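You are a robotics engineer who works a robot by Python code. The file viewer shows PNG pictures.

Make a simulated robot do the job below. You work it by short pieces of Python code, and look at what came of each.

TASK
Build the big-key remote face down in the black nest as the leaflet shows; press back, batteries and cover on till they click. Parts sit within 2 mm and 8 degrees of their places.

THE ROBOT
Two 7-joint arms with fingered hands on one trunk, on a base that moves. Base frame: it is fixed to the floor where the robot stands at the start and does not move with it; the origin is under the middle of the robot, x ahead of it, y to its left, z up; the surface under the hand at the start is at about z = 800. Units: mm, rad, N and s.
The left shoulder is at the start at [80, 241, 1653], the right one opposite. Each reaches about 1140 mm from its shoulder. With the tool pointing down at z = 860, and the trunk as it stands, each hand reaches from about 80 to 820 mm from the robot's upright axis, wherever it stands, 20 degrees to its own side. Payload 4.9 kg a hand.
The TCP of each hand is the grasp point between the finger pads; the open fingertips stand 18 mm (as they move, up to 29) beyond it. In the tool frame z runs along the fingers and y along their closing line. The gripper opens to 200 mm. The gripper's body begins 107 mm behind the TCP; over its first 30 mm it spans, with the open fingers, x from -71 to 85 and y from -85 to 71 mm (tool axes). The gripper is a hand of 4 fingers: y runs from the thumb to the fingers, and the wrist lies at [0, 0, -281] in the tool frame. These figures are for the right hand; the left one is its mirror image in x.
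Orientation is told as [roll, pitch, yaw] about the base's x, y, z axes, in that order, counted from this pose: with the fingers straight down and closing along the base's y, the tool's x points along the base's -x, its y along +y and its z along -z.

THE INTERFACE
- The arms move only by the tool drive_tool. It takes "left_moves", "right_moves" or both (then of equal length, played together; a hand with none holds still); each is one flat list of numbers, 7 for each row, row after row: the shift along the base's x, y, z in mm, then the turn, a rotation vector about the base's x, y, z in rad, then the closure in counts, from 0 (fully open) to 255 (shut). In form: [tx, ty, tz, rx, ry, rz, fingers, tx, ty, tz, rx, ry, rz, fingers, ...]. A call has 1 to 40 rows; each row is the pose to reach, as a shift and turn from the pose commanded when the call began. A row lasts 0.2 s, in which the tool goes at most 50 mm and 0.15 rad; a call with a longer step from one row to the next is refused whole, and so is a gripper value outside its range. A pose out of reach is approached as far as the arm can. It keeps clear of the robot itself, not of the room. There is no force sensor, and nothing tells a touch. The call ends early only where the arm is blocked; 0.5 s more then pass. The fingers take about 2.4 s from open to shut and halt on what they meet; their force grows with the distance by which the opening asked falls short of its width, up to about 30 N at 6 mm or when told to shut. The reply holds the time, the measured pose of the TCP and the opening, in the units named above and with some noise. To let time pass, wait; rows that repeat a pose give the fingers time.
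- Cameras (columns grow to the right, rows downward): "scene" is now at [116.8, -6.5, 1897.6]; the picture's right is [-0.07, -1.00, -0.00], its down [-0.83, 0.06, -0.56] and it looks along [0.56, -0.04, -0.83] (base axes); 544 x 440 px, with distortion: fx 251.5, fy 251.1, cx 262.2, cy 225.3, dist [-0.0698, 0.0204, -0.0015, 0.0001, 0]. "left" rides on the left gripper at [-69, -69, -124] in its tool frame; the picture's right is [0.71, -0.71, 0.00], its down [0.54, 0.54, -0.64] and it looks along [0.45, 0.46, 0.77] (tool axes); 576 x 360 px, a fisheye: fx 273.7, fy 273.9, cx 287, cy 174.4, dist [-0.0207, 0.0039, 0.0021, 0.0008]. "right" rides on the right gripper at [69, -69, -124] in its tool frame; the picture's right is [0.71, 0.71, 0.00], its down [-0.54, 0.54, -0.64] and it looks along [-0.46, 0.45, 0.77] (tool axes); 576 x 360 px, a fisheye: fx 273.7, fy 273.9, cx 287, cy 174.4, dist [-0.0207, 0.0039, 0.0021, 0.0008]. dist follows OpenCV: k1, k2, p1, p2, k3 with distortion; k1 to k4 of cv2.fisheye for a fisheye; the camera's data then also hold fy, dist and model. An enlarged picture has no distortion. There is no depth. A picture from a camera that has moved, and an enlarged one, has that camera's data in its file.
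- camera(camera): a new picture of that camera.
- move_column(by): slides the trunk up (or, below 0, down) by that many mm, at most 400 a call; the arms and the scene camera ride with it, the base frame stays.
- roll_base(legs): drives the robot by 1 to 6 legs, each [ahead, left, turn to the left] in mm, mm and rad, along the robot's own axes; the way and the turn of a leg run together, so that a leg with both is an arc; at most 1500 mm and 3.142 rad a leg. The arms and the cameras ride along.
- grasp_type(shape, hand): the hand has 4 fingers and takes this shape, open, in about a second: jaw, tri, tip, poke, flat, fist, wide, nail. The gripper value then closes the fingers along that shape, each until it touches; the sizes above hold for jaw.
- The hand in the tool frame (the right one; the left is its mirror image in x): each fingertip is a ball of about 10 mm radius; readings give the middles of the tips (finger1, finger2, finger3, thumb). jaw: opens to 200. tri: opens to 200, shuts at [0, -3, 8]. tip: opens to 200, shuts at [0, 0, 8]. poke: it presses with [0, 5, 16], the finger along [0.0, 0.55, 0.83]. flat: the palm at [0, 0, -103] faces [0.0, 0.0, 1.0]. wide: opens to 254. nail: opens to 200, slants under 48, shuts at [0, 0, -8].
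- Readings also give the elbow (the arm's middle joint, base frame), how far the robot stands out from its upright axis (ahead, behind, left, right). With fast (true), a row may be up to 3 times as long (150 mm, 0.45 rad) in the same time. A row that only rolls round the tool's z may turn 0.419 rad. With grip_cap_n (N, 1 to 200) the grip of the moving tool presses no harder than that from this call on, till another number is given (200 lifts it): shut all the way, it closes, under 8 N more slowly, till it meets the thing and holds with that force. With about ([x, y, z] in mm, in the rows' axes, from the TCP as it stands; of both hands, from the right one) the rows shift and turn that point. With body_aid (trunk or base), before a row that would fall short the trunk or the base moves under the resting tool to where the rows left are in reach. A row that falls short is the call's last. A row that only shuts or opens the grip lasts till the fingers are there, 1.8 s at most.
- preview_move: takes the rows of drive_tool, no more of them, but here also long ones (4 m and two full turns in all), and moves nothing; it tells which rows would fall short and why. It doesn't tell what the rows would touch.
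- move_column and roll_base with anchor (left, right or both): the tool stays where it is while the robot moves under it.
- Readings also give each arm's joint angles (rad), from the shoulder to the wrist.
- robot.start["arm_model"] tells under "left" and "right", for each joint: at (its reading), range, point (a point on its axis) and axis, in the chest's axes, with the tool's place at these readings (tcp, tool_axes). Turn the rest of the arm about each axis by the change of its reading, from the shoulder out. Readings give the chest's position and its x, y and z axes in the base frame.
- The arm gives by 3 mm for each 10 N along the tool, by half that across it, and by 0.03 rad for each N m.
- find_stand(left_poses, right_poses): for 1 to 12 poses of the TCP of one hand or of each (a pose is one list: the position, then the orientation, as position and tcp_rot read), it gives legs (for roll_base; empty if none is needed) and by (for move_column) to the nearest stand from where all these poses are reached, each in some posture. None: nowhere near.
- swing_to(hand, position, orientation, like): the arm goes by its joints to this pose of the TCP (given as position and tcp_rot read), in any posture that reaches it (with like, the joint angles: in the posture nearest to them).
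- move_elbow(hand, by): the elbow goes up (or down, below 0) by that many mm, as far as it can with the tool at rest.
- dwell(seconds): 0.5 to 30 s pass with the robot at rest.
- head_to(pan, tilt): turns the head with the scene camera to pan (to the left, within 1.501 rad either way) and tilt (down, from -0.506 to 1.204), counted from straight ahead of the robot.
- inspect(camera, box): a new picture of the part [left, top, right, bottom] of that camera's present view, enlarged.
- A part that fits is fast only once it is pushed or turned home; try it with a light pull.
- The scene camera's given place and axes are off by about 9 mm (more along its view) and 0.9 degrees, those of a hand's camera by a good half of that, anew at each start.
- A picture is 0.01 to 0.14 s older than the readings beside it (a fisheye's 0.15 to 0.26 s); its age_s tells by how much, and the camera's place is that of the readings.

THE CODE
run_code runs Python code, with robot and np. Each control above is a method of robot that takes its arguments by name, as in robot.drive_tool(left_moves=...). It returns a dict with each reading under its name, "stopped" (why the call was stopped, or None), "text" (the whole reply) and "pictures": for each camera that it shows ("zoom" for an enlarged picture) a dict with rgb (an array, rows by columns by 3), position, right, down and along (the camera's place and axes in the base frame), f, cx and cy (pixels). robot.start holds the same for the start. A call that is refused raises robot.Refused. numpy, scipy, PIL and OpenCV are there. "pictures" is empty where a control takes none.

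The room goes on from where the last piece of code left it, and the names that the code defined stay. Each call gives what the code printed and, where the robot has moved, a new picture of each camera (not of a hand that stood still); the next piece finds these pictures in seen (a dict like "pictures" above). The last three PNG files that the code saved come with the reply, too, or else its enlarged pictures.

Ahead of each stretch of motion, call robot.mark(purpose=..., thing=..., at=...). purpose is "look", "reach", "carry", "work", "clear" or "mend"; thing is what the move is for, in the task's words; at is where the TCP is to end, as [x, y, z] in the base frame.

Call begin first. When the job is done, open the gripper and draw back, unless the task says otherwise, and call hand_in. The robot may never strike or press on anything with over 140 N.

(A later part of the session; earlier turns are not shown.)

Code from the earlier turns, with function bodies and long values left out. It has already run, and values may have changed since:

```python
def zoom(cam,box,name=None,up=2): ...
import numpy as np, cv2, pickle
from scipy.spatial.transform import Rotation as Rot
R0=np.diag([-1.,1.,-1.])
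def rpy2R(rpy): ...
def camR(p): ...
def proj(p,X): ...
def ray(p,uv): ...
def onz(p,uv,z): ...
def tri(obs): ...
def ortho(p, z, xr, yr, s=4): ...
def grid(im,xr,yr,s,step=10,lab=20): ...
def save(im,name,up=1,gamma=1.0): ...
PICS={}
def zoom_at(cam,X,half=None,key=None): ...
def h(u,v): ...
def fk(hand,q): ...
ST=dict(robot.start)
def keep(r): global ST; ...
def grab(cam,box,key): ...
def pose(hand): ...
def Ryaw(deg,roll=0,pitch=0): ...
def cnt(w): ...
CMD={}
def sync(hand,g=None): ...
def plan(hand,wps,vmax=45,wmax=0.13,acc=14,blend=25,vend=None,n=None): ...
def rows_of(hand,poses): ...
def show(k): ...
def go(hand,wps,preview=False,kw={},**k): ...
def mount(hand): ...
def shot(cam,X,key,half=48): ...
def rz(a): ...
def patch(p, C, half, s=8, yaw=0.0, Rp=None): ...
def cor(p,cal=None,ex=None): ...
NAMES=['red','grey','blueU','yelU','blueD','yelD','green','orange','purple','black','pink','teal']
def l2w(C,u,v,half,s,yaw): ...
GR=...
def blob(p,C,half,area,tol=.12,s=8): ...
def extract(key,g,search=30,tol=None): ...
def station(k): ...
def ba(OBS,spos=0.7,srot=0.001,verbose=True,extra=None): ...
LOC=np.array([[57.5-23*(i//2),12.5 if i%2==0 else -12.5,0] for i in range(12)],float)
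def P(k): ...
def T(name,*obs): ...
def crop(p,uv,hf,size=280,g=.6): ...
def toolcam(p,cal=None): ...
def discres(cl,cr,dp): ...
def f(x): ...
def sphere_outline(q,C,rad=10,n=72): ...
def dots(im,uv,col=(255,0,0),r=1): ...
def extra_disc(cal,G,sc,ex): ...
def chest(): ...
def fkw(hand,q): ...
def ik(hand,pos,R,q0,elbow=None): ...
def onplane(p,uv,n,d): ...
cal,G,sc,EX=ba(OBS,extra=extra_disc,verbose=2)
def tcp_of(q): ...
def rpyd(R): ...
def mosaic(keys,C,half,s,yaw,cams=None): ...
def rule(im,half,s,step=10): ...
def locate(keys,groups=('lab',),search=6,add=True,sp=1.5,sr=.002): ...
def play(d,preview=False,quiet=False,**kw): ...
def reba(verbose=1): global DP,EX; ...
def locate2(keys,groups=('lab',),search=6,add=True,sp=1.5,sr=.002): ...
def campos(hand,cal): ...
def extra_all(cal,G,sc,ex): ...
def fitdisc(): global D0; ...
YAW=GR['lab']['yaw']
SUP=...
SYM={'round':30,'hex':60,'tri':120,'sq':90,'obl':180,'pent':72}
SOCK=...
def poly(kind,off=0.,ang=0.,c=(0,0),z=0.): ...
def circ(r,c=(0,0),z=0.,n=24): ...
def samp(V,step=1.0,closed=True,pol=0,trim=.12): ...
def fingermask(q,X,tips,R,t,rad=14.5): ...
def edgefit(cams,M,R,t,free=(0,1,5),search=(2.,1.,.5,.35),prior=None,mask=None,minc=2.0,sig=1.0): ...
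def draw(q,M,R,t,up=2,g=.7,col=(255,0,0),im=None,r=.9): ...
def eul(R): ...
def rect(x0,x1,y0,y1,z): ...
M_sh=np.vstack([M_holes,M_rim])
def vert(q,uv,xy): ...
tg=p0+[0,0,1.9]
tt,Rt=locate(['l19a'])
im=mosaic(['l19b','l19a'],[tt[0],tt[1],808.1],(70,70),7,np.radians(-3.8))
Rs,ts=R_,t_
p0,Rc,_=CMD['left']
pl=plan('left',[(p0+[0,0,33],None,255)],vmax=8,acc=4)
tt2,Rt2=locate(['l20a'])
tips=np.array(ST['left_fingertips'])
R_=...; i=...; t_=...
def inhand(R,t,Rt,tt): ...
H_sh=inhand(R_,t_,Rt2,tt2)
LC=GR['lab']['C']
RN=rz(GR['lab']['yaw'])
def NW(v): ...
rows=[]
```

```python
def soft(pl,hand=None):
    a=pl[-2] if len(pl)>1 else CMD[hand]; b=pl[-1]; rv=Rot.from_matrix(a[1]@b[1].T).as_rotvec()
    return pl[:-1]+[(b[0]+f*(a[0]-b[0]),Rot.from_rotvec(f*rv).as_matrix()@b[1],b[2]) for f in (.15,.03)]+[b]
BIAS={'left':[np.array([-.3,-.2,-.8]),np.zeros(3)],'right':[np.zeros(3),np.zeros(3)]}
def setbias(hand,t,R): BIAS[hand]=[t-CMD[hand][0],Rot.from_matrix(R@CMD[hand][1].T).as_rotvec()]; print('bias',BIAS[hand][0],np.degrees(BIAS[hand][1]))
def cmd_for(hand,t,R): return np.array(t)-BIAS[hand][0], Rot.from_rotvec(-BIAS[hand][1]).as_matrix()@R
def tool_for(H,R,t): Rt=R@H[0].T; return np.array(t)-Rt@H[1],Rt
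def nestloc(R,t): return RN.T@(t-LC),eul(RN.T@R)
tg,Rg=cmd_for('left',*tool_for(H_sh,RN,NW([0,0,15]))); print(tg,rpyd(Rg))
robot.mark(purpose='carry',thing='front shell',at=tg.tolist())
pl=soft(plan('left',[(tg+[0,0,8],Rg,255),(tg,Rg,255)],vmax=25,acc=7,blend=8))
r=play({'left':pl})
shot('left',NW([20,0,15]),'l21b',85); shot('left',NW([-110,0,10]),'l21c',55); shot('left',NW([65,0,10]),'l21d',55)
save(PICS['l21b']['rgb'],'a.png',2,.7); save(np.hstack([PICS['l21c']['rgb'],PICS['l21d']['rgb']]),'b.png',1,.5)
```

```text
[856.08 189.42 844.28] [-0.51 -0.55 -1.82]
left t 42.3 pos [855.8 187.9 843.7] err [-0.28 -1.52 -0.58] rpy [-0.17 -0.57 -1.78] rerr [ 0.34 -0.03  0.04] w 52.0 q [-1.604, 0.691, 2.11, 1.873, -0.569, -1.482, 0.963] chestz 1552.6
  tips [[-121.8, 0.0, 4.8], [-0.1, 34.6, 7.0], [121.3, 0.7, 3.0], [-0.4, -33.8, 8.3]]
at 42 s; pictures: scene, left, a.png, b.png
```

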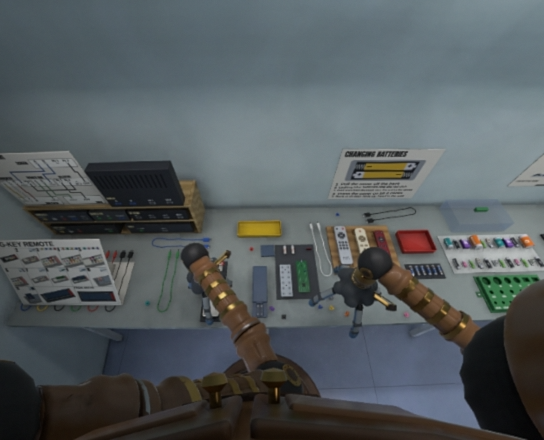

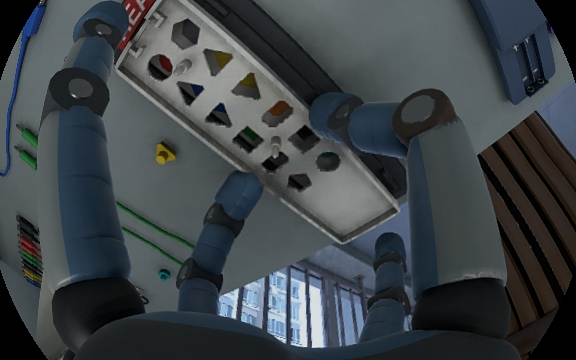

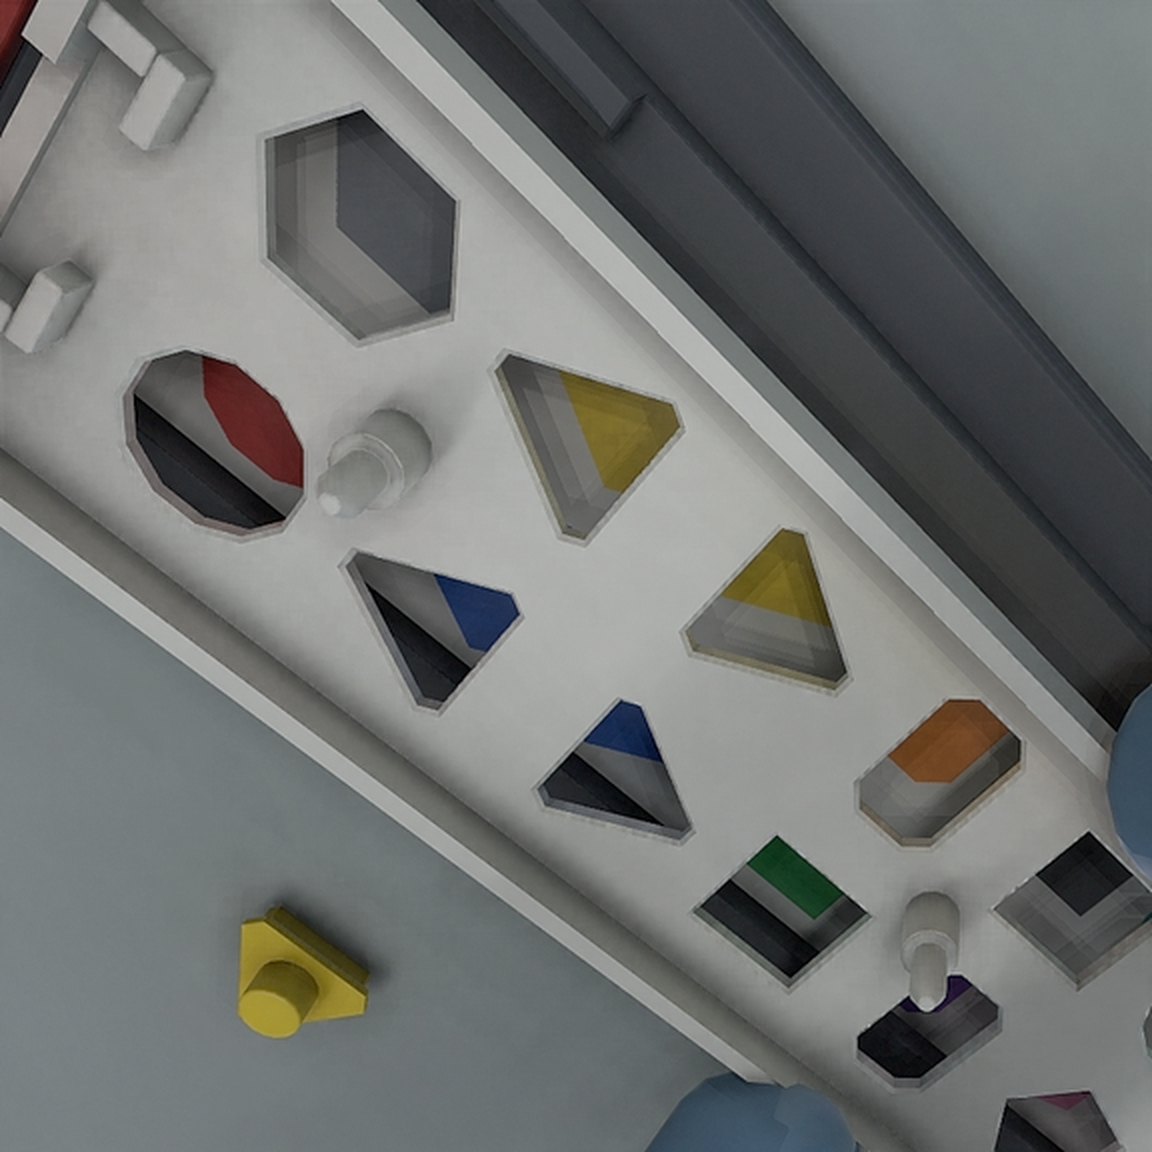

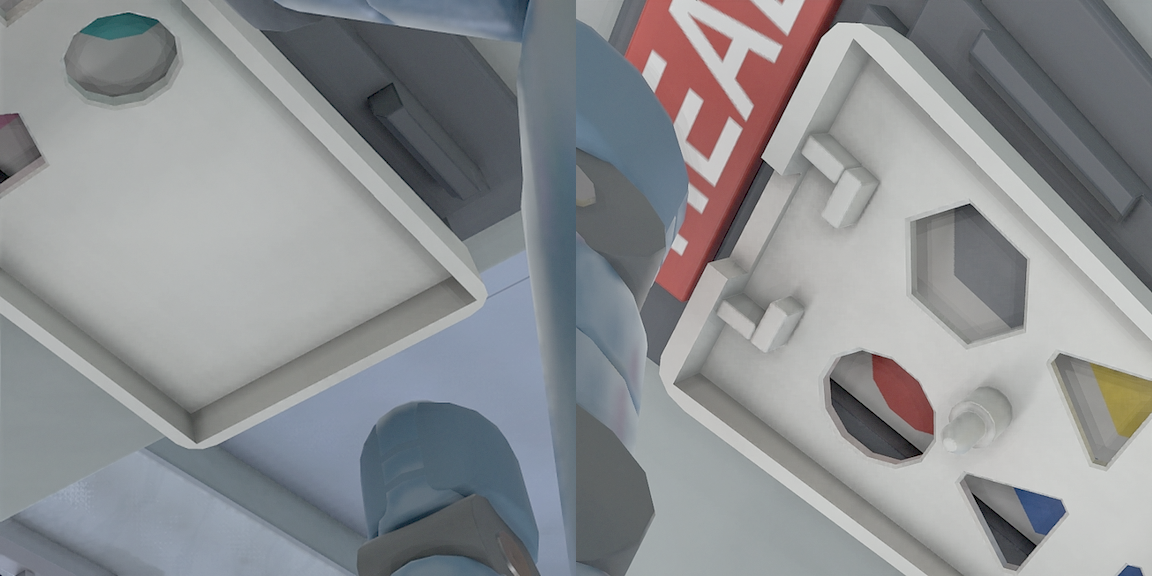

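```python
M_lab=np.vstack([samp(poly(k,0,a,LOC[i],0),.8,pol=0) for i,(k,a) in enumerate(SOCK)])
R_,t_,i=edgefit([P('l4a'),P('l3a')],M_lab,RN,LC,free=(0,1,2,5),search=(1,.5)); print('label check',nestloc(R_,t_),i)
def inside(kind,ang,c,pts,off):
    ok=np.ones(len(pts),bool)
    for a,d in SUP[kind]:
        a=np.radians(a+ang); ok&=(pts[:,0]-c[0])*np.cos(a)+(pts[:,1]-c[1])*np.sin(a)<d+off
    return ok
def through(q,X,R,t,margin=.7):
    o=R.T@(q['position']-t); Xl=(X-t)@R; ok=np.zeros(len(X),bool)
    cut=[o+(Xl-o)*((z-o[2])/(Xl[:,2]-o[2]))[:,None] for z in (0,1.6)]
    for i,(k,a) in enumerate(SOCK): ok|=inside(k,a,LOC[i],cut[0],-1.1-margin)&inside(k,a,LOC[i],cut[1],-1.1-margin)
    return ok
def relocate(key,R_,t_,Rtrue,ttrue):
    """the fixed model seen at (R_,t_) truly is at (Rtrue,ttrue): correct the station"""
    q=P(key); D=Rtrue@R_.T; pos=ttrue+D@(q['position']-t_); Rn=D@camR(q); q0=cor(PICS[key])
    EX[station(key)]=np.r_[pos-q0['position'],Rot.from_matrix(Rn@camR(q0).T).as_rotvec()]; return tcp_of(P(key))
def shell_vs_nest(keys,Hs):
    tt,Rt=tcp_of(P(keys[0])); tips=np.array(ST['left_fingertips']); fm=lambda q,X:fingermask(q,X,tips,Rt,tt)
    R1,t1,i=edgefit([P(k) for k in keys],M_sh,Rt@Hs[0],tt+Rt@Hs[1],free=range(6),mask=fm); Hs=inhand(R1,t1,Rt,tt); print('in hand',Hs[1],eul(R0@Hs[0]),i)
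    R2,t2,i=edgefit([P(k) for k in keys],M_lab,RN,LC,free=range(6),search=(2.5,1.5,.7,.4),prior=np.array([2,2,2,.002,.002,.004]),mask=lambda q,X:fm(q,X)&through(q,X,R1,t1),minc=3); print('label',nestloc(R2,t2),i)
    tt,Rt=relocate(keys[0],R2,t2,RN,LC); setbias('left',tt,Rt)
    print('shell in nest frame',nestloc(Rt@Hs[0],tt+Rt@Hs[1])); return Hs,tt,Rt
H_sh,tt,Rt=shell_vs_nest(['l21b','l21c','l21d'],H_sh)
im=draw(P('l21b'),M_sh,Rt@H_sh[0],tt+Rt@H_sh[1]); save(draw(P('l21b'),M_lab,RN,LC,col=(0,255,0),im=im),'a.png')
```

```text
label check (array([ 0.01, -0.  ,  0.08]), array([ 0.  ,  0.  , -0.02])) {'n': 1254, 'med': 0.03, 'inl': 1.0}
in hand [-28.51   0.39  19.85] [ 0.65  0.65 -1.4 ] {'n': 693, 'med': 0.024, 'inl': 0.99}
label (array([-0.32, -0.42, -1.33]), array([-0.01, -0.06,  0.04])) {'n': 182, 'med': 0.021, 'inl': 0.98}
bias [0.62 0.57 0.1 ] [ 0.27  0.18 -0.07]
shell in nest frame (array([ 0.77,  1.01, 15.46]), array([ 0.4 ,  0.28, -0.06]))
at 42 s; pictures: a.png
```

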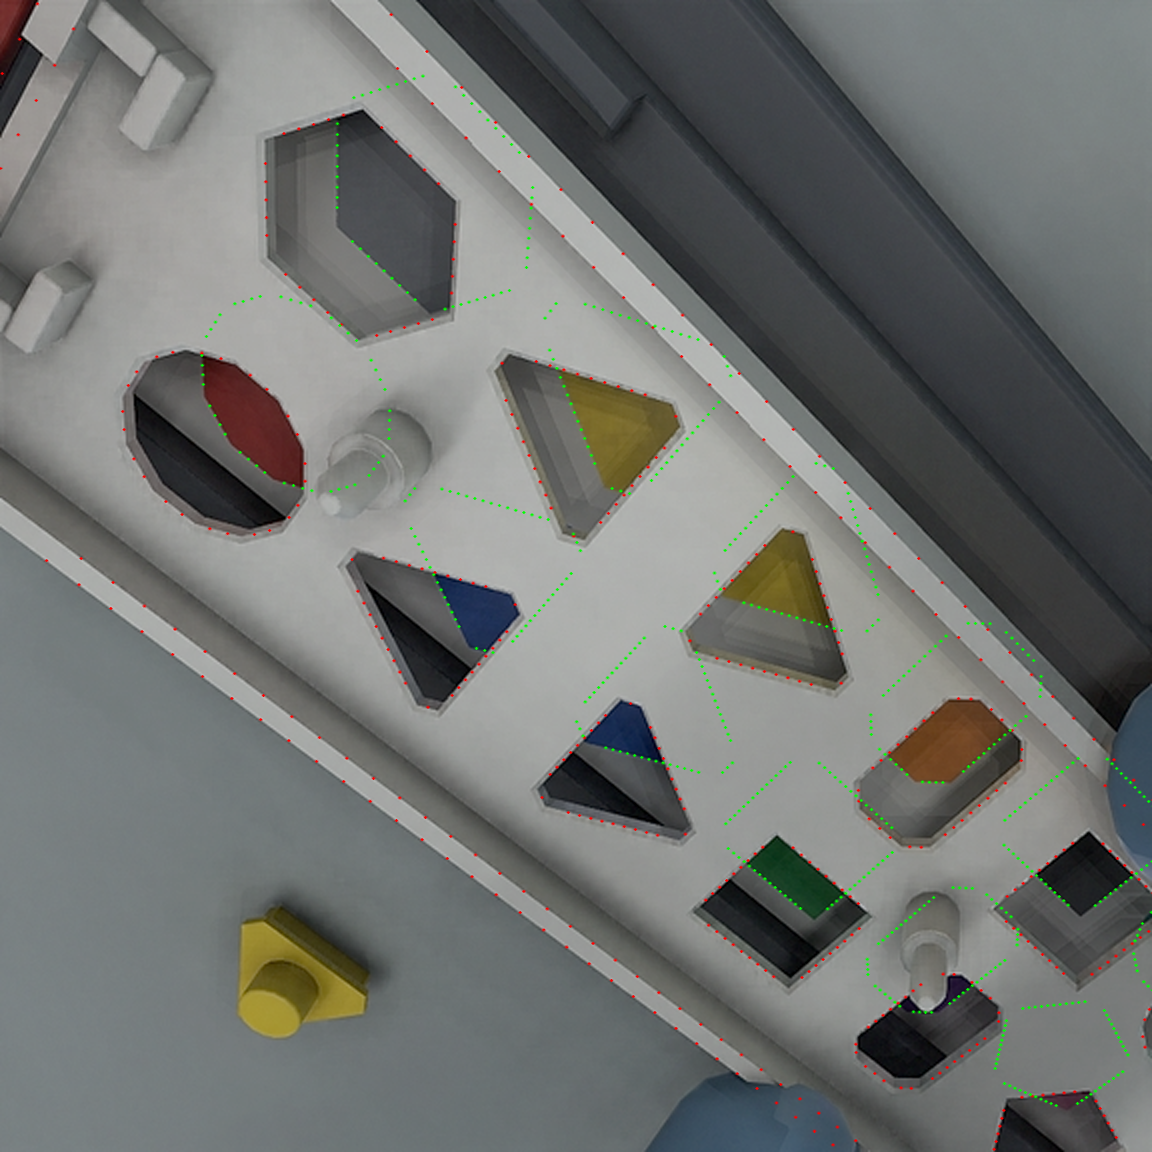

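```python
def tgt(hand,H,R,t): return cmd_for(hand,*tool_for(H,R,t))
a,Rg=tgt('left',H_sh,RN,NW([0,0,13])); b,_=tgt('left',H_sh,RN,NW([0,0,3.8]))
robot.mark(purpose='carry',thing='front shell',at=b.tolist())
pl=[(a+[0,0,1],Rg,255),(a,Rg,255)]+[(a+(b-a)*s,Rg,255) for s in (.2,.5,.78,.94,.99,1)]
r=play({'left':pl})
shot('left',NW([20,0,6]),'l22b',85); shot('left',NW([-110,0,6]),'l22c',55); shot('left',NW([65,0,6]),'l22d',55)
H_sh,tt,Rt=shell_vs_nest(['l22b','l22c','l22d'],H_sh)
im=draw(P('l22b'),M_sh,Rt@H_sh[0],tt+Rt@H_sh[1]); save(draw(P('l22b'),M_lab,RN,LC,col=(0,255,0),im=im),'a.png',.7); save(np.hstack([PICS['l22c']['rgb'],PICS['l22d']['rgb']]),'b.png',1,.5)
```

```text
left t 44.4 pos [856.3 184.6 838.2] err [ 1.13 -3.96  5.72] rpy [-1.72 -1.15 -1.89] rerr [-0.8  -0.3  -0.15] w 18.6 q [-1.597, 0.693, 2.124, 1.864, -0.538, -1.477, 0.948] chestz 1551.8
  tips [[-145.6, 0.0, -12.4], [-0.5, 12.9, 8.0], [146.1, -0.4, -12.7], [0.6, -23.5, 6.7]]
in hand [-28.24   5.45  25.15] [ 1.98  0.98 -1.22] {'n': 636, 'med': 0.025, 'inl': 0.99}
label (array([-0.12,  0.24, -1.57]), array([ 0.05, -0.07,  0.1 ])) {'n': 204, 'med': 0.018, 'inl': 1.0}
bias [ 1.06 -3.38  6.05] [-0.91 -0.11 -0.24]
shell in nest frame (array([0.5 , 0.5 , 4.46]), array([ 0.17, -0.02,  0.01]))
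at 44 s; pictures: scene, left, a.png, b.png
```

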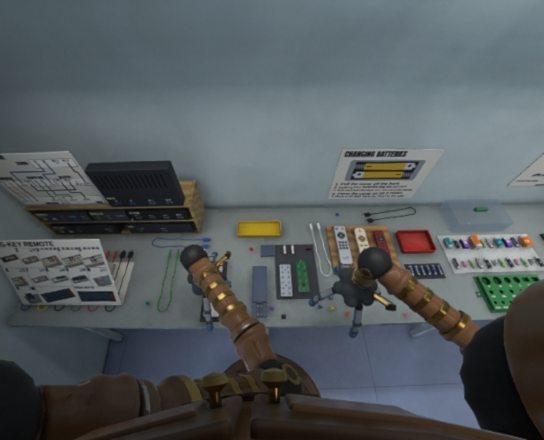

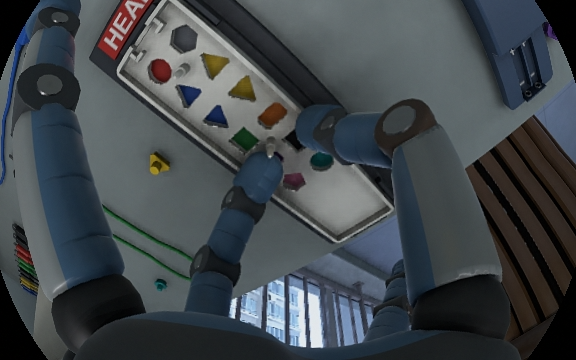

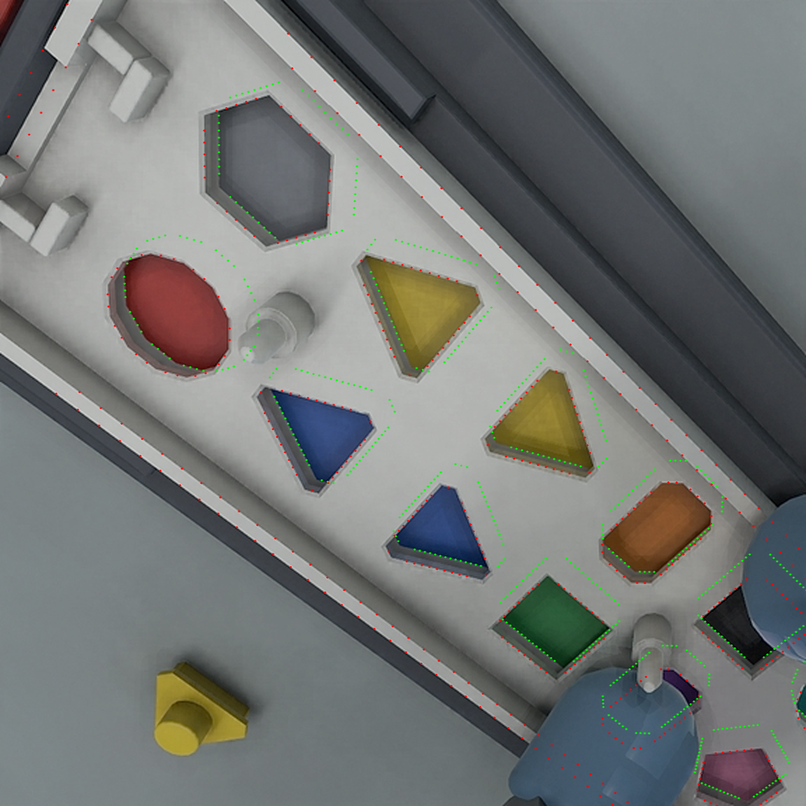

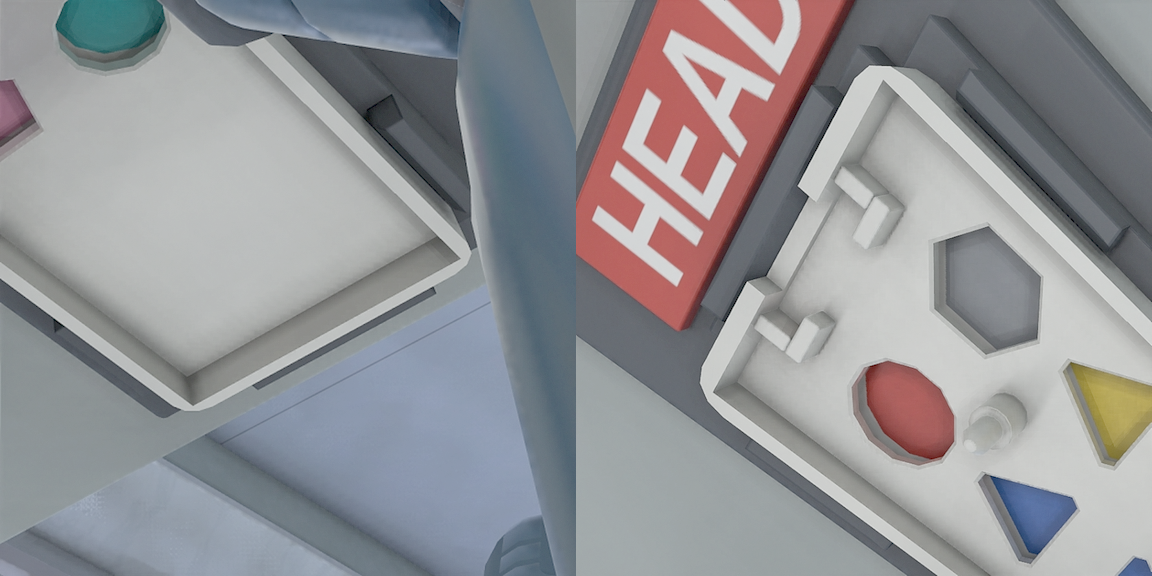

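```python
robot.mark(purpose='clear',thing='front shell',at=[856,188,868])
p0,Rc,_=CMD['left']; g=cnt(24)
pl=[(p0+[0,-.5,z],Rc,g) for z in (5,10,17,25,32,35.5,36.3,36.4)]
r=play({'left':pl})
shot('left',NW([20,0,6]),'l23b',85); shot('left',NW([-90,0,6]),'l23c',55); shot('left',[912,270,808],'l23y',48)
tt,Rt=tcp_of(P('l23b')); tips=np.array(ST['left_fingertips']); fm=lambda q,X:fingermask(q,X,tips,Rt,tt)
R1,t1,i=edgefit([P('l23b'),P('l23c')],M_sh,RN,NW([.5,.5,4.4]),free=(0,1,2,5),mask=fm); print(nestloc(R1,t1),i)
R2,t2,i=edgefit([P('l23b')],M_lab,RN,LC,free=(0,1,2,5),mask=lambda q,X:fm(q,X)&through(q,X,R1,t1)); print(nestloc(R2,t2),i)
shot('scene',NW([-20,0,6]),'s23',45)
save(draw(P('l23b'),M_sh,R1,t1),'a.png',.7); save(PICS['l23y']['rgb'],'b.png',1.5,.7)
```

```text
left t 46.2 pos [853.2 187.1 868.8] err [-1.97 -0.96 -0.08] rpy [-0.74 -0.86 -1.72] rerr [ 0.18 -0.04  0.04] w 24.0 q [-1.606, 0.719, 2.105, 1.937, -0.581, -1.522, 0.935] chestz 1552.5
  tips [[-144.0, 0.3, -12.1], [-0.2, 22.2, 8.1], [146.4, -0.4, -14.0], [0.7, -20.7, 8.2]]
(array([-0.08, -0.3 ,  5.35]), array([0.  , 0.  , 0.11])) {'n': 548, 'med': 0.024, 'inl': 0.99}
Traceback (most recent call last):
  File "code60", line 9, in <module>
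    R2,t2,i=edgefit([P('l23b')],M_lab,RN,LC,free=(0,1,2,5),mask=lambda q,X:fm(q,X)&through(q,X,R1,t1)); print(nestloc(R2,t2),i)
            ~~~~~~~^^^^^^^^^^^^^^^^^^^^^^^^^^^^^^^^^^^^^^^^^^^^^^^^^^^^^^^^^^^^^^^^^^^^^^^^^^^^^^^^^^^
ValueError: need at least one array to concatenate
at 46 s; pictures: scene, left, 307_zoom.png, 309_zoom.png, 311_zoom.png
```

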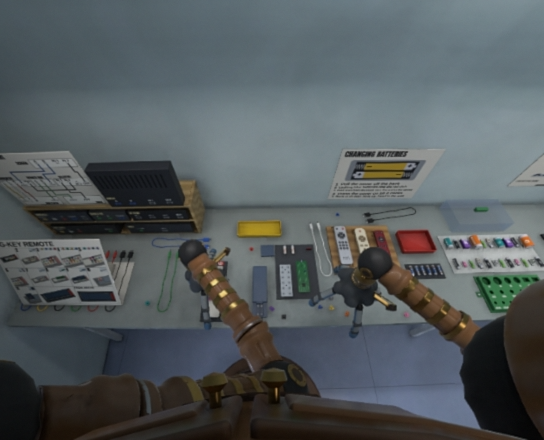

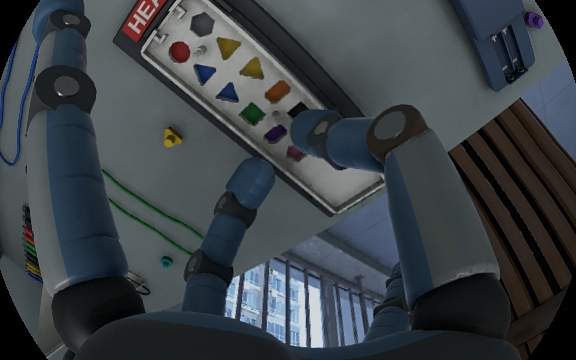

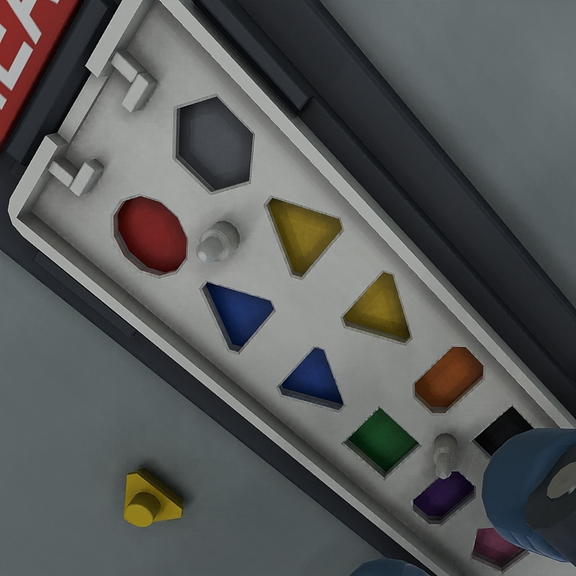

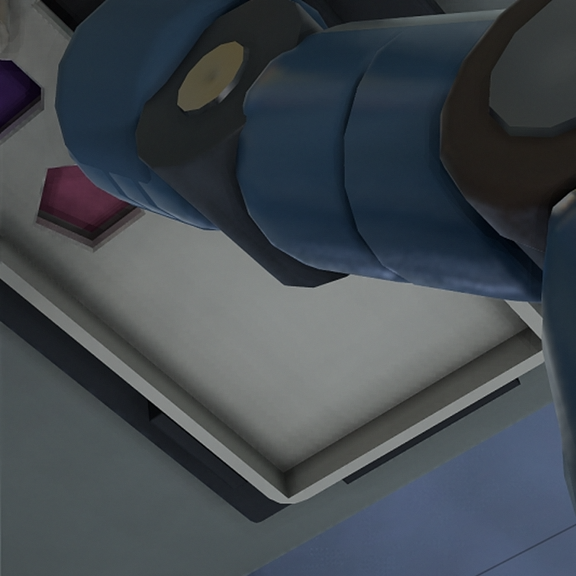

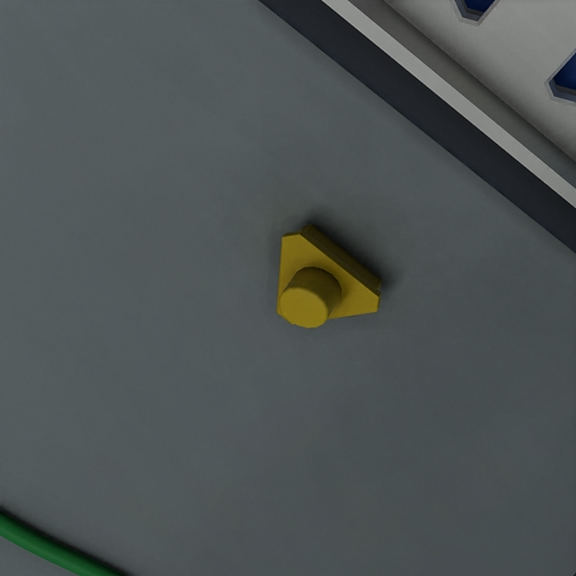

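```python
SH_R,SH_t=RN.copy(),NW([.4,.4,4.5])
tt,Rt=relocate('l23b',R1,t1,SH_R,SH_t); setbias('left',tt,Rt)
Xs,e=tri([(P('l4a'),h(43,768)),(P('l21b'),h(270,1012)),(P('l23y'),(304,307)),(P('r2b'),h(967,906)),(P('l3a'),h(114,778))]); print('stem top',Xs,e)
ks=['l4d','l21b','l22b','l23y']
rows=[]
for z in (Xs[2],Xs[2]-7,Xs[2]-13):
    rows.append(np.hstack([rule((255*(patch(P(k),[Xs[0],Xs[1],z],(15,15),10,0)[0]/255.)**.6).astype(np.uint8),(15,15),10,5) for k in ks]))
save(np.vstack(rows),'a.png')
q=P('r2b'); ims=[]
for k,uv in [('r2b',h(468,214)),('r2b',h(94,799)),('r3d',h(984,840)),('r4b',h(462,45))]:
    q=P(k); X=onz(q,uv,Xs[2])[0]; d=X-q['position']; d[2]=0; d/=np.linalg.norm(d); Rp=np.array([[0,0,1.],np.cross([0,0,1.],d),-d]).T
    ims.append(rule((255*(patch(q,X-[0,0,6],(14,14),10,Rp=Rp)[0]/255.)**.6).astype(np.uint8),(14,14),10,2))
save(np.hstack(ims),'b.png')
```

```text
bias [ 0.09  0.59 -0.84] [ 0.25 -0.06 -0.1 ]
stem top [910.27 268.6  812.65] [0.6418983761044523, 0.20413498734674776, 0.6603744874722305, 0.2901694441694145, 0.24313457869462857]
at 46 s; pictures: a.png, b.png
```

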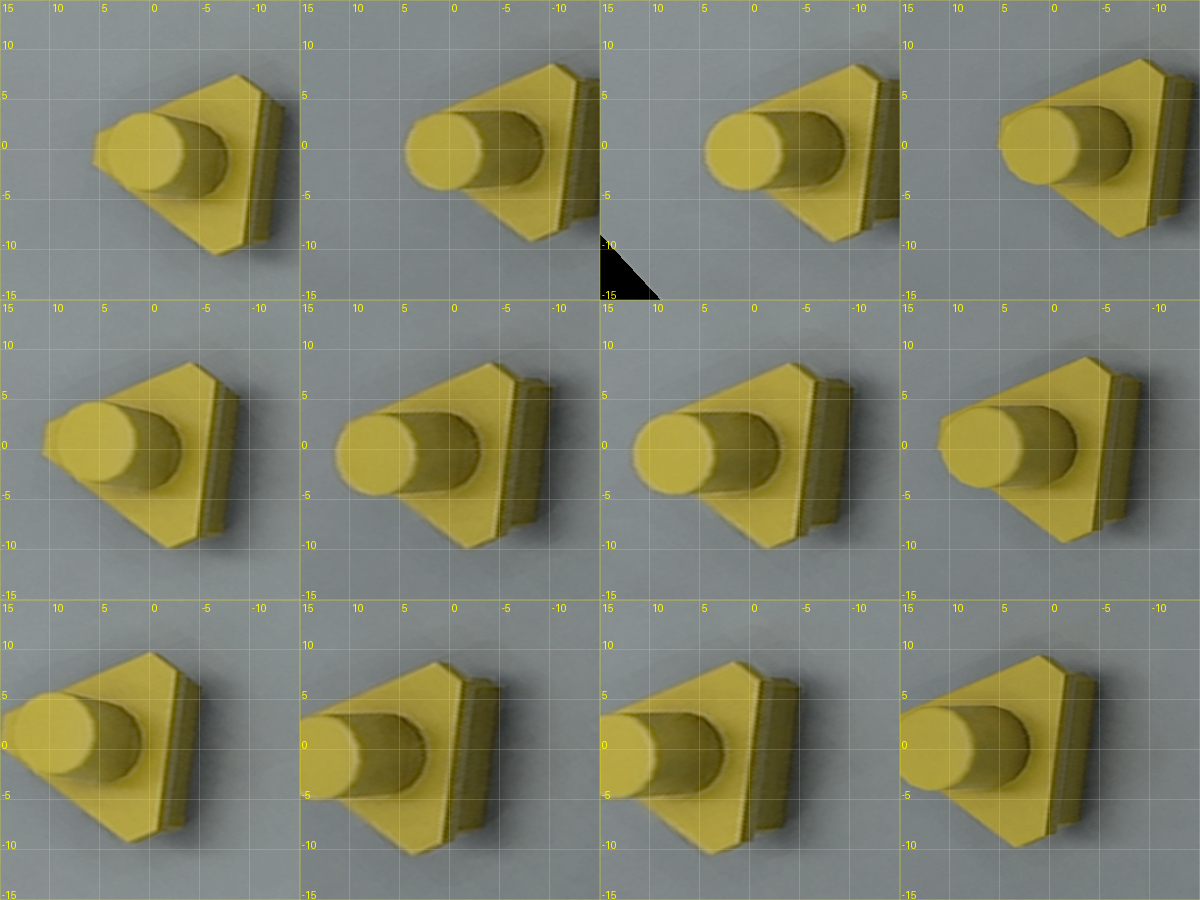

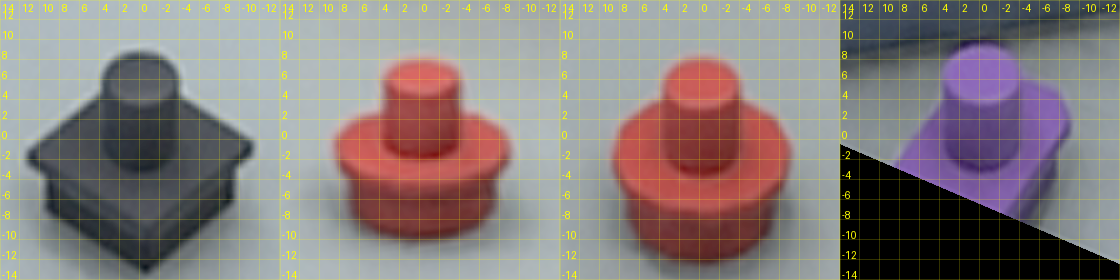

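```python
lib5=r'''
KF,KS,KC=6.2,13.2,5.0
def keymodel(kind,q,R,t,step=.5,cap=True):
    o=R.T@(q['position']-t)
    F=samp(poly(kind,-.2,z=KF),step); S=samp(circ(3.9,z=KS,n=28),step,trim=0)
    def behind_stem(M):
        ok=np.ones(len(M),bool)
        for z in np.linspace(KF+.2,KS,8):
            c=o+(M[:,:3]-o)*((z-o[2])/(M[:,2]-o[2]))[:,None]; ok&=np.hypot(c[:,0],c[:,1])>4.5
        return ok
    out=[F[behind_stem(F)],S]
    if cap:
        C=samp(poly(kind,-1.5,z=0),step); n=np.cross(C[:,3:6],[0,0,1.]); v=o-C[:,:3]; v/=np.linalg.norm(v,axis=1)[:,None]
        c=o+(C[:,:3]-o)*((KC-o[2])/(C[:,2]-o[2]))[:,None]
        out.append(C[((n*v).sum(1)>.1)&~inside(kind,0,(0,0),c,.3)])
    return np.vstack(out)
def keyscore(q,kind,R,t,mask=None):
    M=keymodel(kind,q,R,t); X=t+M[:,:3]@R.T
    if mask: m=mask(q,X); M=M[m]; X=X[m]
    f=cv2.GaussianBlur(q['rgb'].astype(np.float32),(0,0),1); uv=proj(q,X); du=proj(q,X+.1*M[:,3:6]@R.T)-uv; du/=np.linalg.norm(du,axis=1)[:,None]; n=np.stack([-du[:,1],du[:,0]],1)
    g=lambda u:cv2.remap(f,u[:,:1].astype(np.float32),u[:,1:].astype(np.float32),cv2.INTER_LINEAR)[:,0]
    return np.sqrt(np.linalg.norm(g(uv+n)-g(uv-n),axis=1)).mean()
def fitkey(q,kind,xy,z,yaws=None,span=0,mask=None,free=(0,1,5),search=(1.5,.8,.4,.3)):
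    best=None; yaws=np.arange(0,SYM[kind],12) if yaws is None else yaws
    offs=[(0,0)]+([(a,b) for a in(-span,0,span) for b in(-span,0,span) if a or b] if span else [])
    for y in yaws:
        for o in offs:
            R=rz(np.radians(y)); t=np.r_[np.array(xy[:2])+o,z]
            try:
                R,t,i=edgefit([q],keymodel(kind,q,R,t,1.),R,t,free=(0,1,5),search=search[:2],mask=mask,minc=1)
                s=keyscore(q,kind,R,t,mask)
            except Exception: continue
            if best is None or s>best[0]: best=(s,R,t)
    s,R,t=best
    R,t,i=edgefit([q],keymodel(kind,q,R,t),R,t,free=free,search=search[1:],mask=mask,minc=1); i['score']=round(float(s),2)
    return R,t,i
def keytile(q,kind,R,t,size=230):
    uv=proj(q,t+[0,0,7])[0]; hf=16*q['f']/((t-q['position'])@q['along']); s=size/(2*hf)
    im=crop(q,uv,hf,size); return dots(im,(proj(q,t+keymodel(kind,q,R,t,1.)[:,:3]@R.T)-uv)*s+size/2-.5,(255,0,0),.8)
'''
open('lib5.py','w').write(lib5); exec(lib5)
ZT=799.45
shot('right',[765,-280,808],'r24c',55); shot('right',[725,-335,808],'r24o',48); shot('right',[760,-58,808],'r24p',48); shot('right',[870,-115,811],'r24m',60); shot('right',[1045,35,808],'r24r',48)
locate2(['r24m'],('mat',)); shot('scene',[750,-540,805],'s24g',45); shot('scene',[1190,-400,805],'s24b',45); shot('left',[830,455,805],'l23t',48)
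def stem(k,uv): return onz(P(k),uv,ZT+KS)[0]
init={'yellowL':('tri','l23y',Xs),'grey':('hex','r4c',stem('r4c',h(321,808))),'yellowR':('tri','r4c',stem('r4c',h(622,617))),'blueN':('tri','r4c',stem('r4c',h(849,917))),
 'orange':('obl','r24o',stem('s0b',h(832,677))),'purple':('obl','r24p',stem('r4b',h(462,45))),'black':('sq','r24p',stem('r0c',h(577,221))),'red':('round','r24r',stem('r3d',h(984,840))),
 'teal':('round','l23t',stem('s2e',h(354,625))),'pink':('pent','r0f',stem('r0g',h(532,226))),'green':('sq','s2c',stem('s2c',h(740,427))),'blueF':('tri','s24b',stem('s0f',h(542,408)))}
KEY={}; tiles=[]
for n,(kind,k,X) in init.items():
    R,t,i=fitkey(P(k),kind,X,ZT,span=2 if n in('orange','teal','pink','blueF','black','red') else 0); KEY[n]=dict(kind=kind,t=t,yaw=eul(R)[2]%SYM[kind]); print(n,t,round(KEY[n]['yaw'],1),i); tiles.append(keytile(P(k),kind,R,t))
save(np.vstack([np.hstack(tiles[4*i:4*i+4]) for i in range(3)]),'a.png',1.2)
```

```text
[('r24m', 'mat', 0), ('r24m', 'mat', 1), ('r24m', 'mat', 2), ('r24m', 'mat', 3), ('r24m', 'mat', 4), ('r24m', 'mat', 5), ('r24m', 'mat', 6), ('r24m', 'mat', 7), ('r24m', 'mat', 8), ('r24m', 'mat', 9), ('r24m', 'mat', 10), ('r24m', 'mat', 11)] [-0.91 -0.1  -0.58] [-0.05 -0.02  0.06]
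yellowL [910.72 269.73 799.45] 82.9 {'n': 115, 'med': 0.037, 'inl': 0.86, 'score': 5.82}
grey [ 799.65 -273.91  799.45] 18.7 {'n': 117, 'med': 0.069, 'inl': 0.77, 'score': 4.62}
yellowR [ 761.18 -267.16  799.45] 1.9 {'n': 100, 'med': 0.024, 'inl': 0.93, 'score': 7.32}
blueN [ 767.89 -223.75  799.45] 7.5 {'n': 117, 'med': 0.07, 'inl': 0.73, 'score': 5.62}
orange [ 733.06 -321.82  799.45] 50.5 {'n': 114, 'med': 0.031, 'inl': 0.91, 'score': 6.01}
purple [775.58 -35.95 799.45] 135.2 {'n': 132, 'med': 0.052, 'inl': 0.91, 'score': 5.75}
black [740.48 -78.55 799.45] 84.5 {'n': 124, 'med': 0.02, 'inl': 0.9, 'score': 6.32}
red [1045.45   32.12  799.45] 6.8 {'n': 128, 'med': 0.085, 'inl': 0.74, 'score': 7.63}
teal [827.48 458.96 799.45] 16.0 {'n': 128, 'med': 0.051, 'inl': 0.92, 'score': 5.35}
pink [ 707.79 -548.51  799.45] 64.3 {'n': 36, 'med': 0.012, 'inl': 0.86, 'score': 2.6}
green [ 789.34 -546.07  799.45] 0.7 {'n': 154, 'med': 0.25, 'inl': 0.42, 'score': 5.89}
blueF [1206.48 -395.37  799.45] 109.1 {'n': 122, 'med': 0.072, 'inl': 0.8, 'score': 6.01}
at 46 s; pictures: a.png
```

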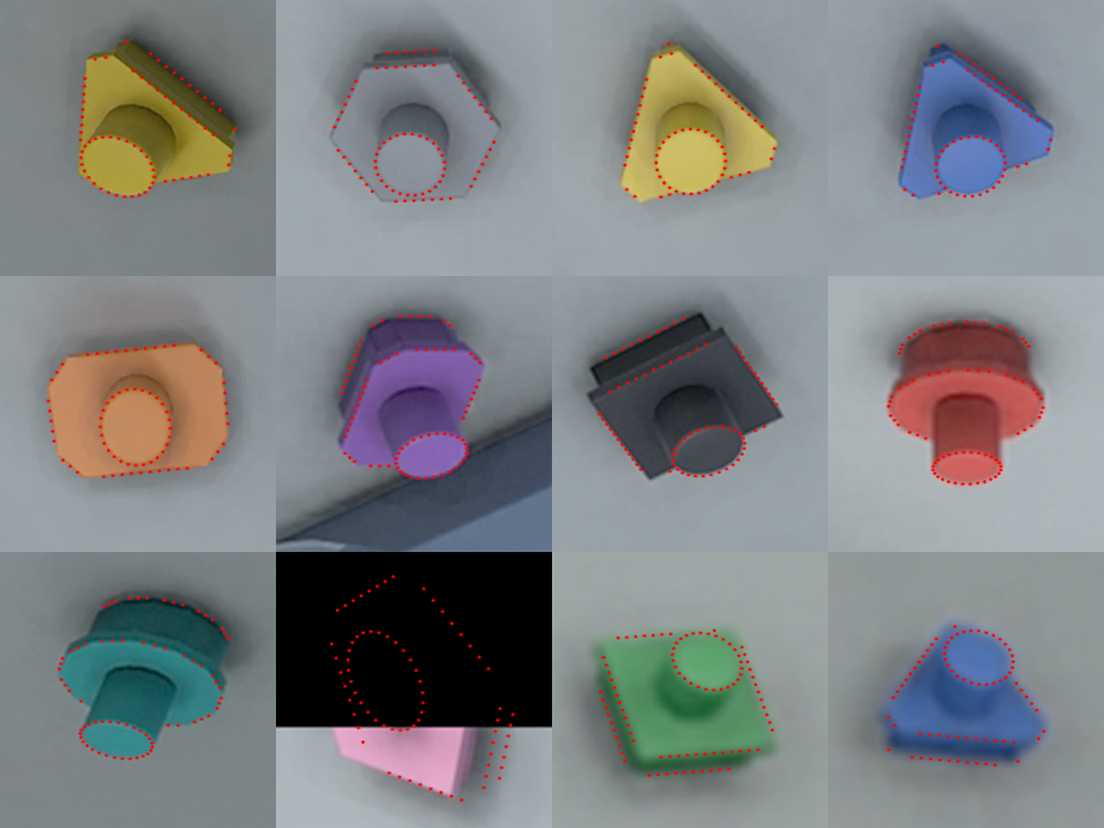

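```python
KFO,KCO,KSR=-.2,-1.5,3.9
src=open('lib5.py').read().replace("poly(kind,-.2,z=KF)","poly(kind,KFO,z=KF)").replace("circ(3.9,z=KS","circ(KSR,z=KS").replace("poly(kind,-1.5,z=0)","poly(kind,KCO,z=0)"); exec(src); open('lib5.py','w').write(src)
views=[('yellowL','l23y'),('yellowL','l22b'),('yellowL','l4d'),('yellowR','r4c'),('orange','r24o'),('purple','r24p'),('black','r24p'),('grey','r4c'),('blueN','r4c'),('red','r24r')]
def total():
    s=0
    for n,k in views:
        K=KEY[n]; q=P(k); R=rz(np.radians(K['yaw'])); R,t,i=edgefit([q],keymodel(K['kind'],q,R,K['t']),R,K['t'],search=(1.2,.5,.3),minc=1); s+=keyscore(q,K['kind'],R,t)
    return s/len(views)
for it in range(2):
    for name,vals in [('KFO',[-.3,-.2,-.1,0,.1]),('KS',[12.8,13.0,13.2,13.4,13.6,13.8]),('KF',[5.7,5.9,6.1,6.3,6.5]),('KSR',[3.7,3.85,4.0]),('KCO',[-1.7,-1.5,-1.3])]:
        sc=[]
        for v in vals: globals()[name]=v; sc.append(total())
        globals()[name]=vals[int(np.argmax(sc))]
        if it: print(name,globals()[name],np.round(sc,2))
R,t,i=fitkey(P('r0g'),'pent',stem('r0g',h(532,226)),ZT,span=2); KEY['pink']=dict(kind='pent',t=t,yaw=eul(R)[2]%72); print(KEY['pink'],i)
save(keytile(P('r0g'),'pent',R,t),'a.png',1.5)
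```

```text
KFO -0.2 [6.11 6.21 6.14 5.92 5.6 ]
KS 13.2 [6.16 6.21 6.21 6.17 6.09 5.97]
KF 6.5 [5.92 6.05 6.16 6.21 6.23]
KSR 3.85 [6.21 6.23 6.13]
KCO -1.7 [6.23 6.19 6.12]
{'kind': 'pent', 't': array([ 709.21, -551.24,  799.45]), 'yaw': np.float64(64.65754985006606)} {'n': 126, 'med': 0.073, 'inl': 0.6, 'score': 7.54}
at 46 s; pictures: a.png
```

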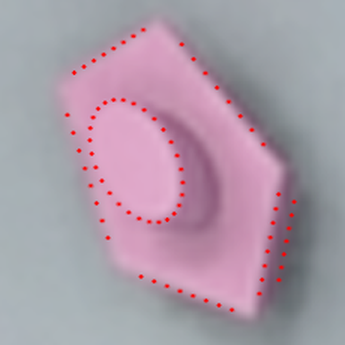

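```python
KF,KS,KCO,KSR=6.4,13.2,-1.7,3.85
FL=2.2   # floor top over the shell's bottom
def boxpts(x0,x1,y0,y1,z,st=1.):
    X,Y_=np.meshgrid(np.arange(x0,x1+.01,st),np.arange(y0,y1+.01,st)); return np.c_[X.ravel(),Y_.ravel(),np.full(X.size,z)]
def cylpts(c,r,zs): return np.vstack([np.vstack([circ(r,c,z,16),circ(r/2,c,z,8)]) for z in zs])
def shell_obs(placed):
    O=[boxpts(-127,80,26.5,29,8.5),boxpts(-127,80,-29,-26.5,8.5),boxpts(78,80.5,-29,-11,8.5),boxpts(78,80.5,11,29,8.5)]
    for s in(1,-1): O+=[boxpts(70.8,73.2,6.7,14.2,8.5)*[1,s,1],boxpts(73,78,11.5,14.2,8.5)*[1,s,1]]
    for x in(46,-23): O+=[cylpts((x,0),3.1,[10.6]),cylpts((x,0),2,np.arange(11,18,1.)),cylpts((x,0),.8,[19.5])]
    for i in placed: O.append(cylpts(LOC[i],4,[FL+8.2]))
    return np.vstack(O)
def segdist(Q,a,b):
    d=b-a; s=np.clip((Q-a)@d/(d@d),0,1); return np.linalg.norm(Q-a-s[:,None]*d,axis=1).min()
def clearance(O,c,psi,a=13.5):
    """c: middle between the tips; psi: hand yaw in the obstacle frame"""
    u=np.array([-np.sin(np.radians(psi)),np.cos(np.radians(psi)),0]); w=np.array([u[1],-u[0],0]); z=np.array([0,0,1.]); out=[]
    for sg,sl,ni in [(1,46,.5),(-1,30,-3)]:
        ax=sg*u*np.sin(np.radians(sl))+z*np.cos(np.radians(sl)); m=c+sg*a*u
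        out.append(segdist(O,m,m+27*ax)-10)
        n=m-sg*ni*u-12*z
        out.append(min(segdist(O,n+k*w,n+k*w+12*ax) for k in(-3,0,3))-.7)
    return out
def table_for(i,placed,HC=15.0):
    O=shell_obs(placed); res={}
    for psi in list(range(-135,-44,5))+list(range(45,136,5)):
        for gap in np.arange(-4,7,.5):
            if min(clearance(O,LOC[i]+[0,0,FL+gap+HC],psi))>=0: break
        res[psi]=gap
    return res
order=[3,2,1,0,7,6,5,4,11,10,9,8]
print('psi  ',*['%4d'%p for p in list(range(-135,-44,5))+list(range(45,136,5))])
for j,i in enumerate(order): print('%-6s'%NAMES[i],*['%4.1f'%g for g in table_for(i,order[:j]).values()])
```

```text
psi   -135 -130 -125 -120 -115 -110 -105 -100  -95  -90  -85  -80  -75  -70  -65  -60  -55  -50  -45   45   50   55   60   65   70   75   80   85   90   95  100  105  110  115  120  125  130  135
yelU    0.5 -0.5 -1.0 -2.0 -3.5 -4.0 -4.0 -4.0 -4.0 -3.5  3.0  5.5  6.5  6.5  6.5  6.5  6.5  6.5  6.5  3.5  1.0 -1.0 -2.0 -3.5 -4.0 -4.0 -4.0 -4.0 -3.5  3.0  5.5  6.5  6.5  6.5  6.5  6.5  6.5  6.5
blueU   6.5  6.5  6.5  6.5  6.5  6.5  6.5  5.5  3.0 -3.5 -4.0 -4.0 -4.0 -4.0 -3.0 -1.5 -0.5  0.0  1.0  6.5  6.5  6.5  6.5  6.5  6.5  6.5  5.5  3.0 -3.5 -4.0 -4.0 -4.0 -4.0 -3.0 -1.5 -0.5  2.5  4.0
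grey    6.5  6.5  6.5  6.5  6.5  6.5  6.5  5.5  4.0  4.0  4.0  4.0  4.0  4.0  4.0  4.0  3.5  1.0  3.5  6.5  6.5  6.5  6.5  6.5  6.5  6.5  5.5  4.0  4.5  4.0  4.0  4.0  1.5  1.5  1.5  1.0  0.5  0.5
red     4.0  2.5  3.5  4.0  4.0  4.0  4.0  4.0  4.0  4.0  4.0  5.5  6.5  6.5  6.5  6.5  6.5  6.5  6.5  1.0  0.5  1.0  1.5  1.5  1.5  4.0  4.0  4.0  4.5  4.0  5.5  6.5  6.5  6.5  6.5  6.5  6.5  6.5
orange  6.5  6.5  6.5  6.5  6.5  6.5  6.5  5.5  3.0 -3.5 -4.0 -4.0 -4.0 -4.0 -3.5 -2.0 -1.0  1.0  3.5  6.5  6.5  6.5  6.5  6.5  6.5  6.5  5.5  3.0 -3.5 -4.0 -4.0 -4.0 -4.0 -3.5 -2.0 -1.0 -0.5  0.5
green   4.0  2.5 -0.5 -1.5 -3.0 -4.0 -4.0 -4.0 -4.0 -3.5  3.0  5.5  6.5  6.5  6.5  6.5  6.5  6.5  6.5  1.0  0.0 -0.5 -1.5 -3.0 -4.0 -4.0 -4.0 -4.0 -3.5  3.0  5.5  6.5  6.5  6.5  6.5  6.5  6.5  6.5
yelD    0.5 -0.5 -1.0 -2.0 -1.0  0.5  2.0  3.0  2.5  2.5  2.5  3.0  2.0  0.5 -1.0 -2.0 -1.0  1.0  3.5  3.5  1.0 -1.0 -2.0 -1.0  0.5  2.0  3.0  2.5  2.5  2.5  3.0  2.0  0.5 -1.0 -2.0 -1.0 -0.5  0.5
blueD   4.0  2.5 -0.5 -1.5 -1.0  0.5  2.0  3.0  2.5  2.5  2.5  3.0  2.0  0.5 -1.0 -1.5 -0.5  0.0  1.0  1.0  0.0 -0.5 -1.5 -1.0  0.5  2.0  3.0  2.5  2.5  2.5  3.0  2.0  0.5 -1.0 -1.5 -0.5  2.5  4.0
teal    0.5 -0.5 -1.0 -2.0 -3.5 -4.0 -4.0 -4.0 -4.0 -4.0 -4.0 -4.0 -4.0 -4.0 -3.5 -2.0 -1.0  1.0  3.5  3.5  1.0 -1.0 -2.0 -3.5 -4.0 -4.0 -4.0 -4.0 -4.0 -4.0 -4.0 -4.0 -4.0 -3.5 -2.0 -1.0 -0.5  0.5
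pink    4.0  2.5 -0.5 -1.5 -3.0 -4.0 -4.0 -4.0 -4.0 -4.0 -4.0 -4.0 -4.0 -4.0 -3.0 -1.5 -0.5  0.0  1.0  1.0  0.0 -0.5 -1.5 -3.0 -4.0 -4.0 -4.0 -4.0 -4.0 -4.0 -4.0 -4.0 -4.0 -3.0 -1.5 -0.5  2.5  4.0
black   0.5 -0.5 -1.0 -2.0 -1.0  0.5  2.0  3.0  2.5  2.5  3.0  5.5  6.5  6.5  6.5  6.5  6.5  6.5  6.5  3.5  1.0 -1.0 -2.0 -1.0  0.5  2.0  3.0  2.5  2.5  3.0  5.5  6.5  6.5  6.5  6.5  6.5  6.5  6.5
purple  6.5  6.5  6.5  6.5  6.5  6.5  6.5  5.5  3.0  2.5  2.5  3.0  2.0  0.5 -1.0 -1.5 -0.5  0.0  1.0  6.5  6.5  6.5  6.5  6.5  6.5  6.5  5.5  3.0  2.5  2.5  3.0  2.0  0.5 -1.0 -1.5 -0.5  2.5  4.0
at 46 s; pictures: none, as the robot has not moved
```

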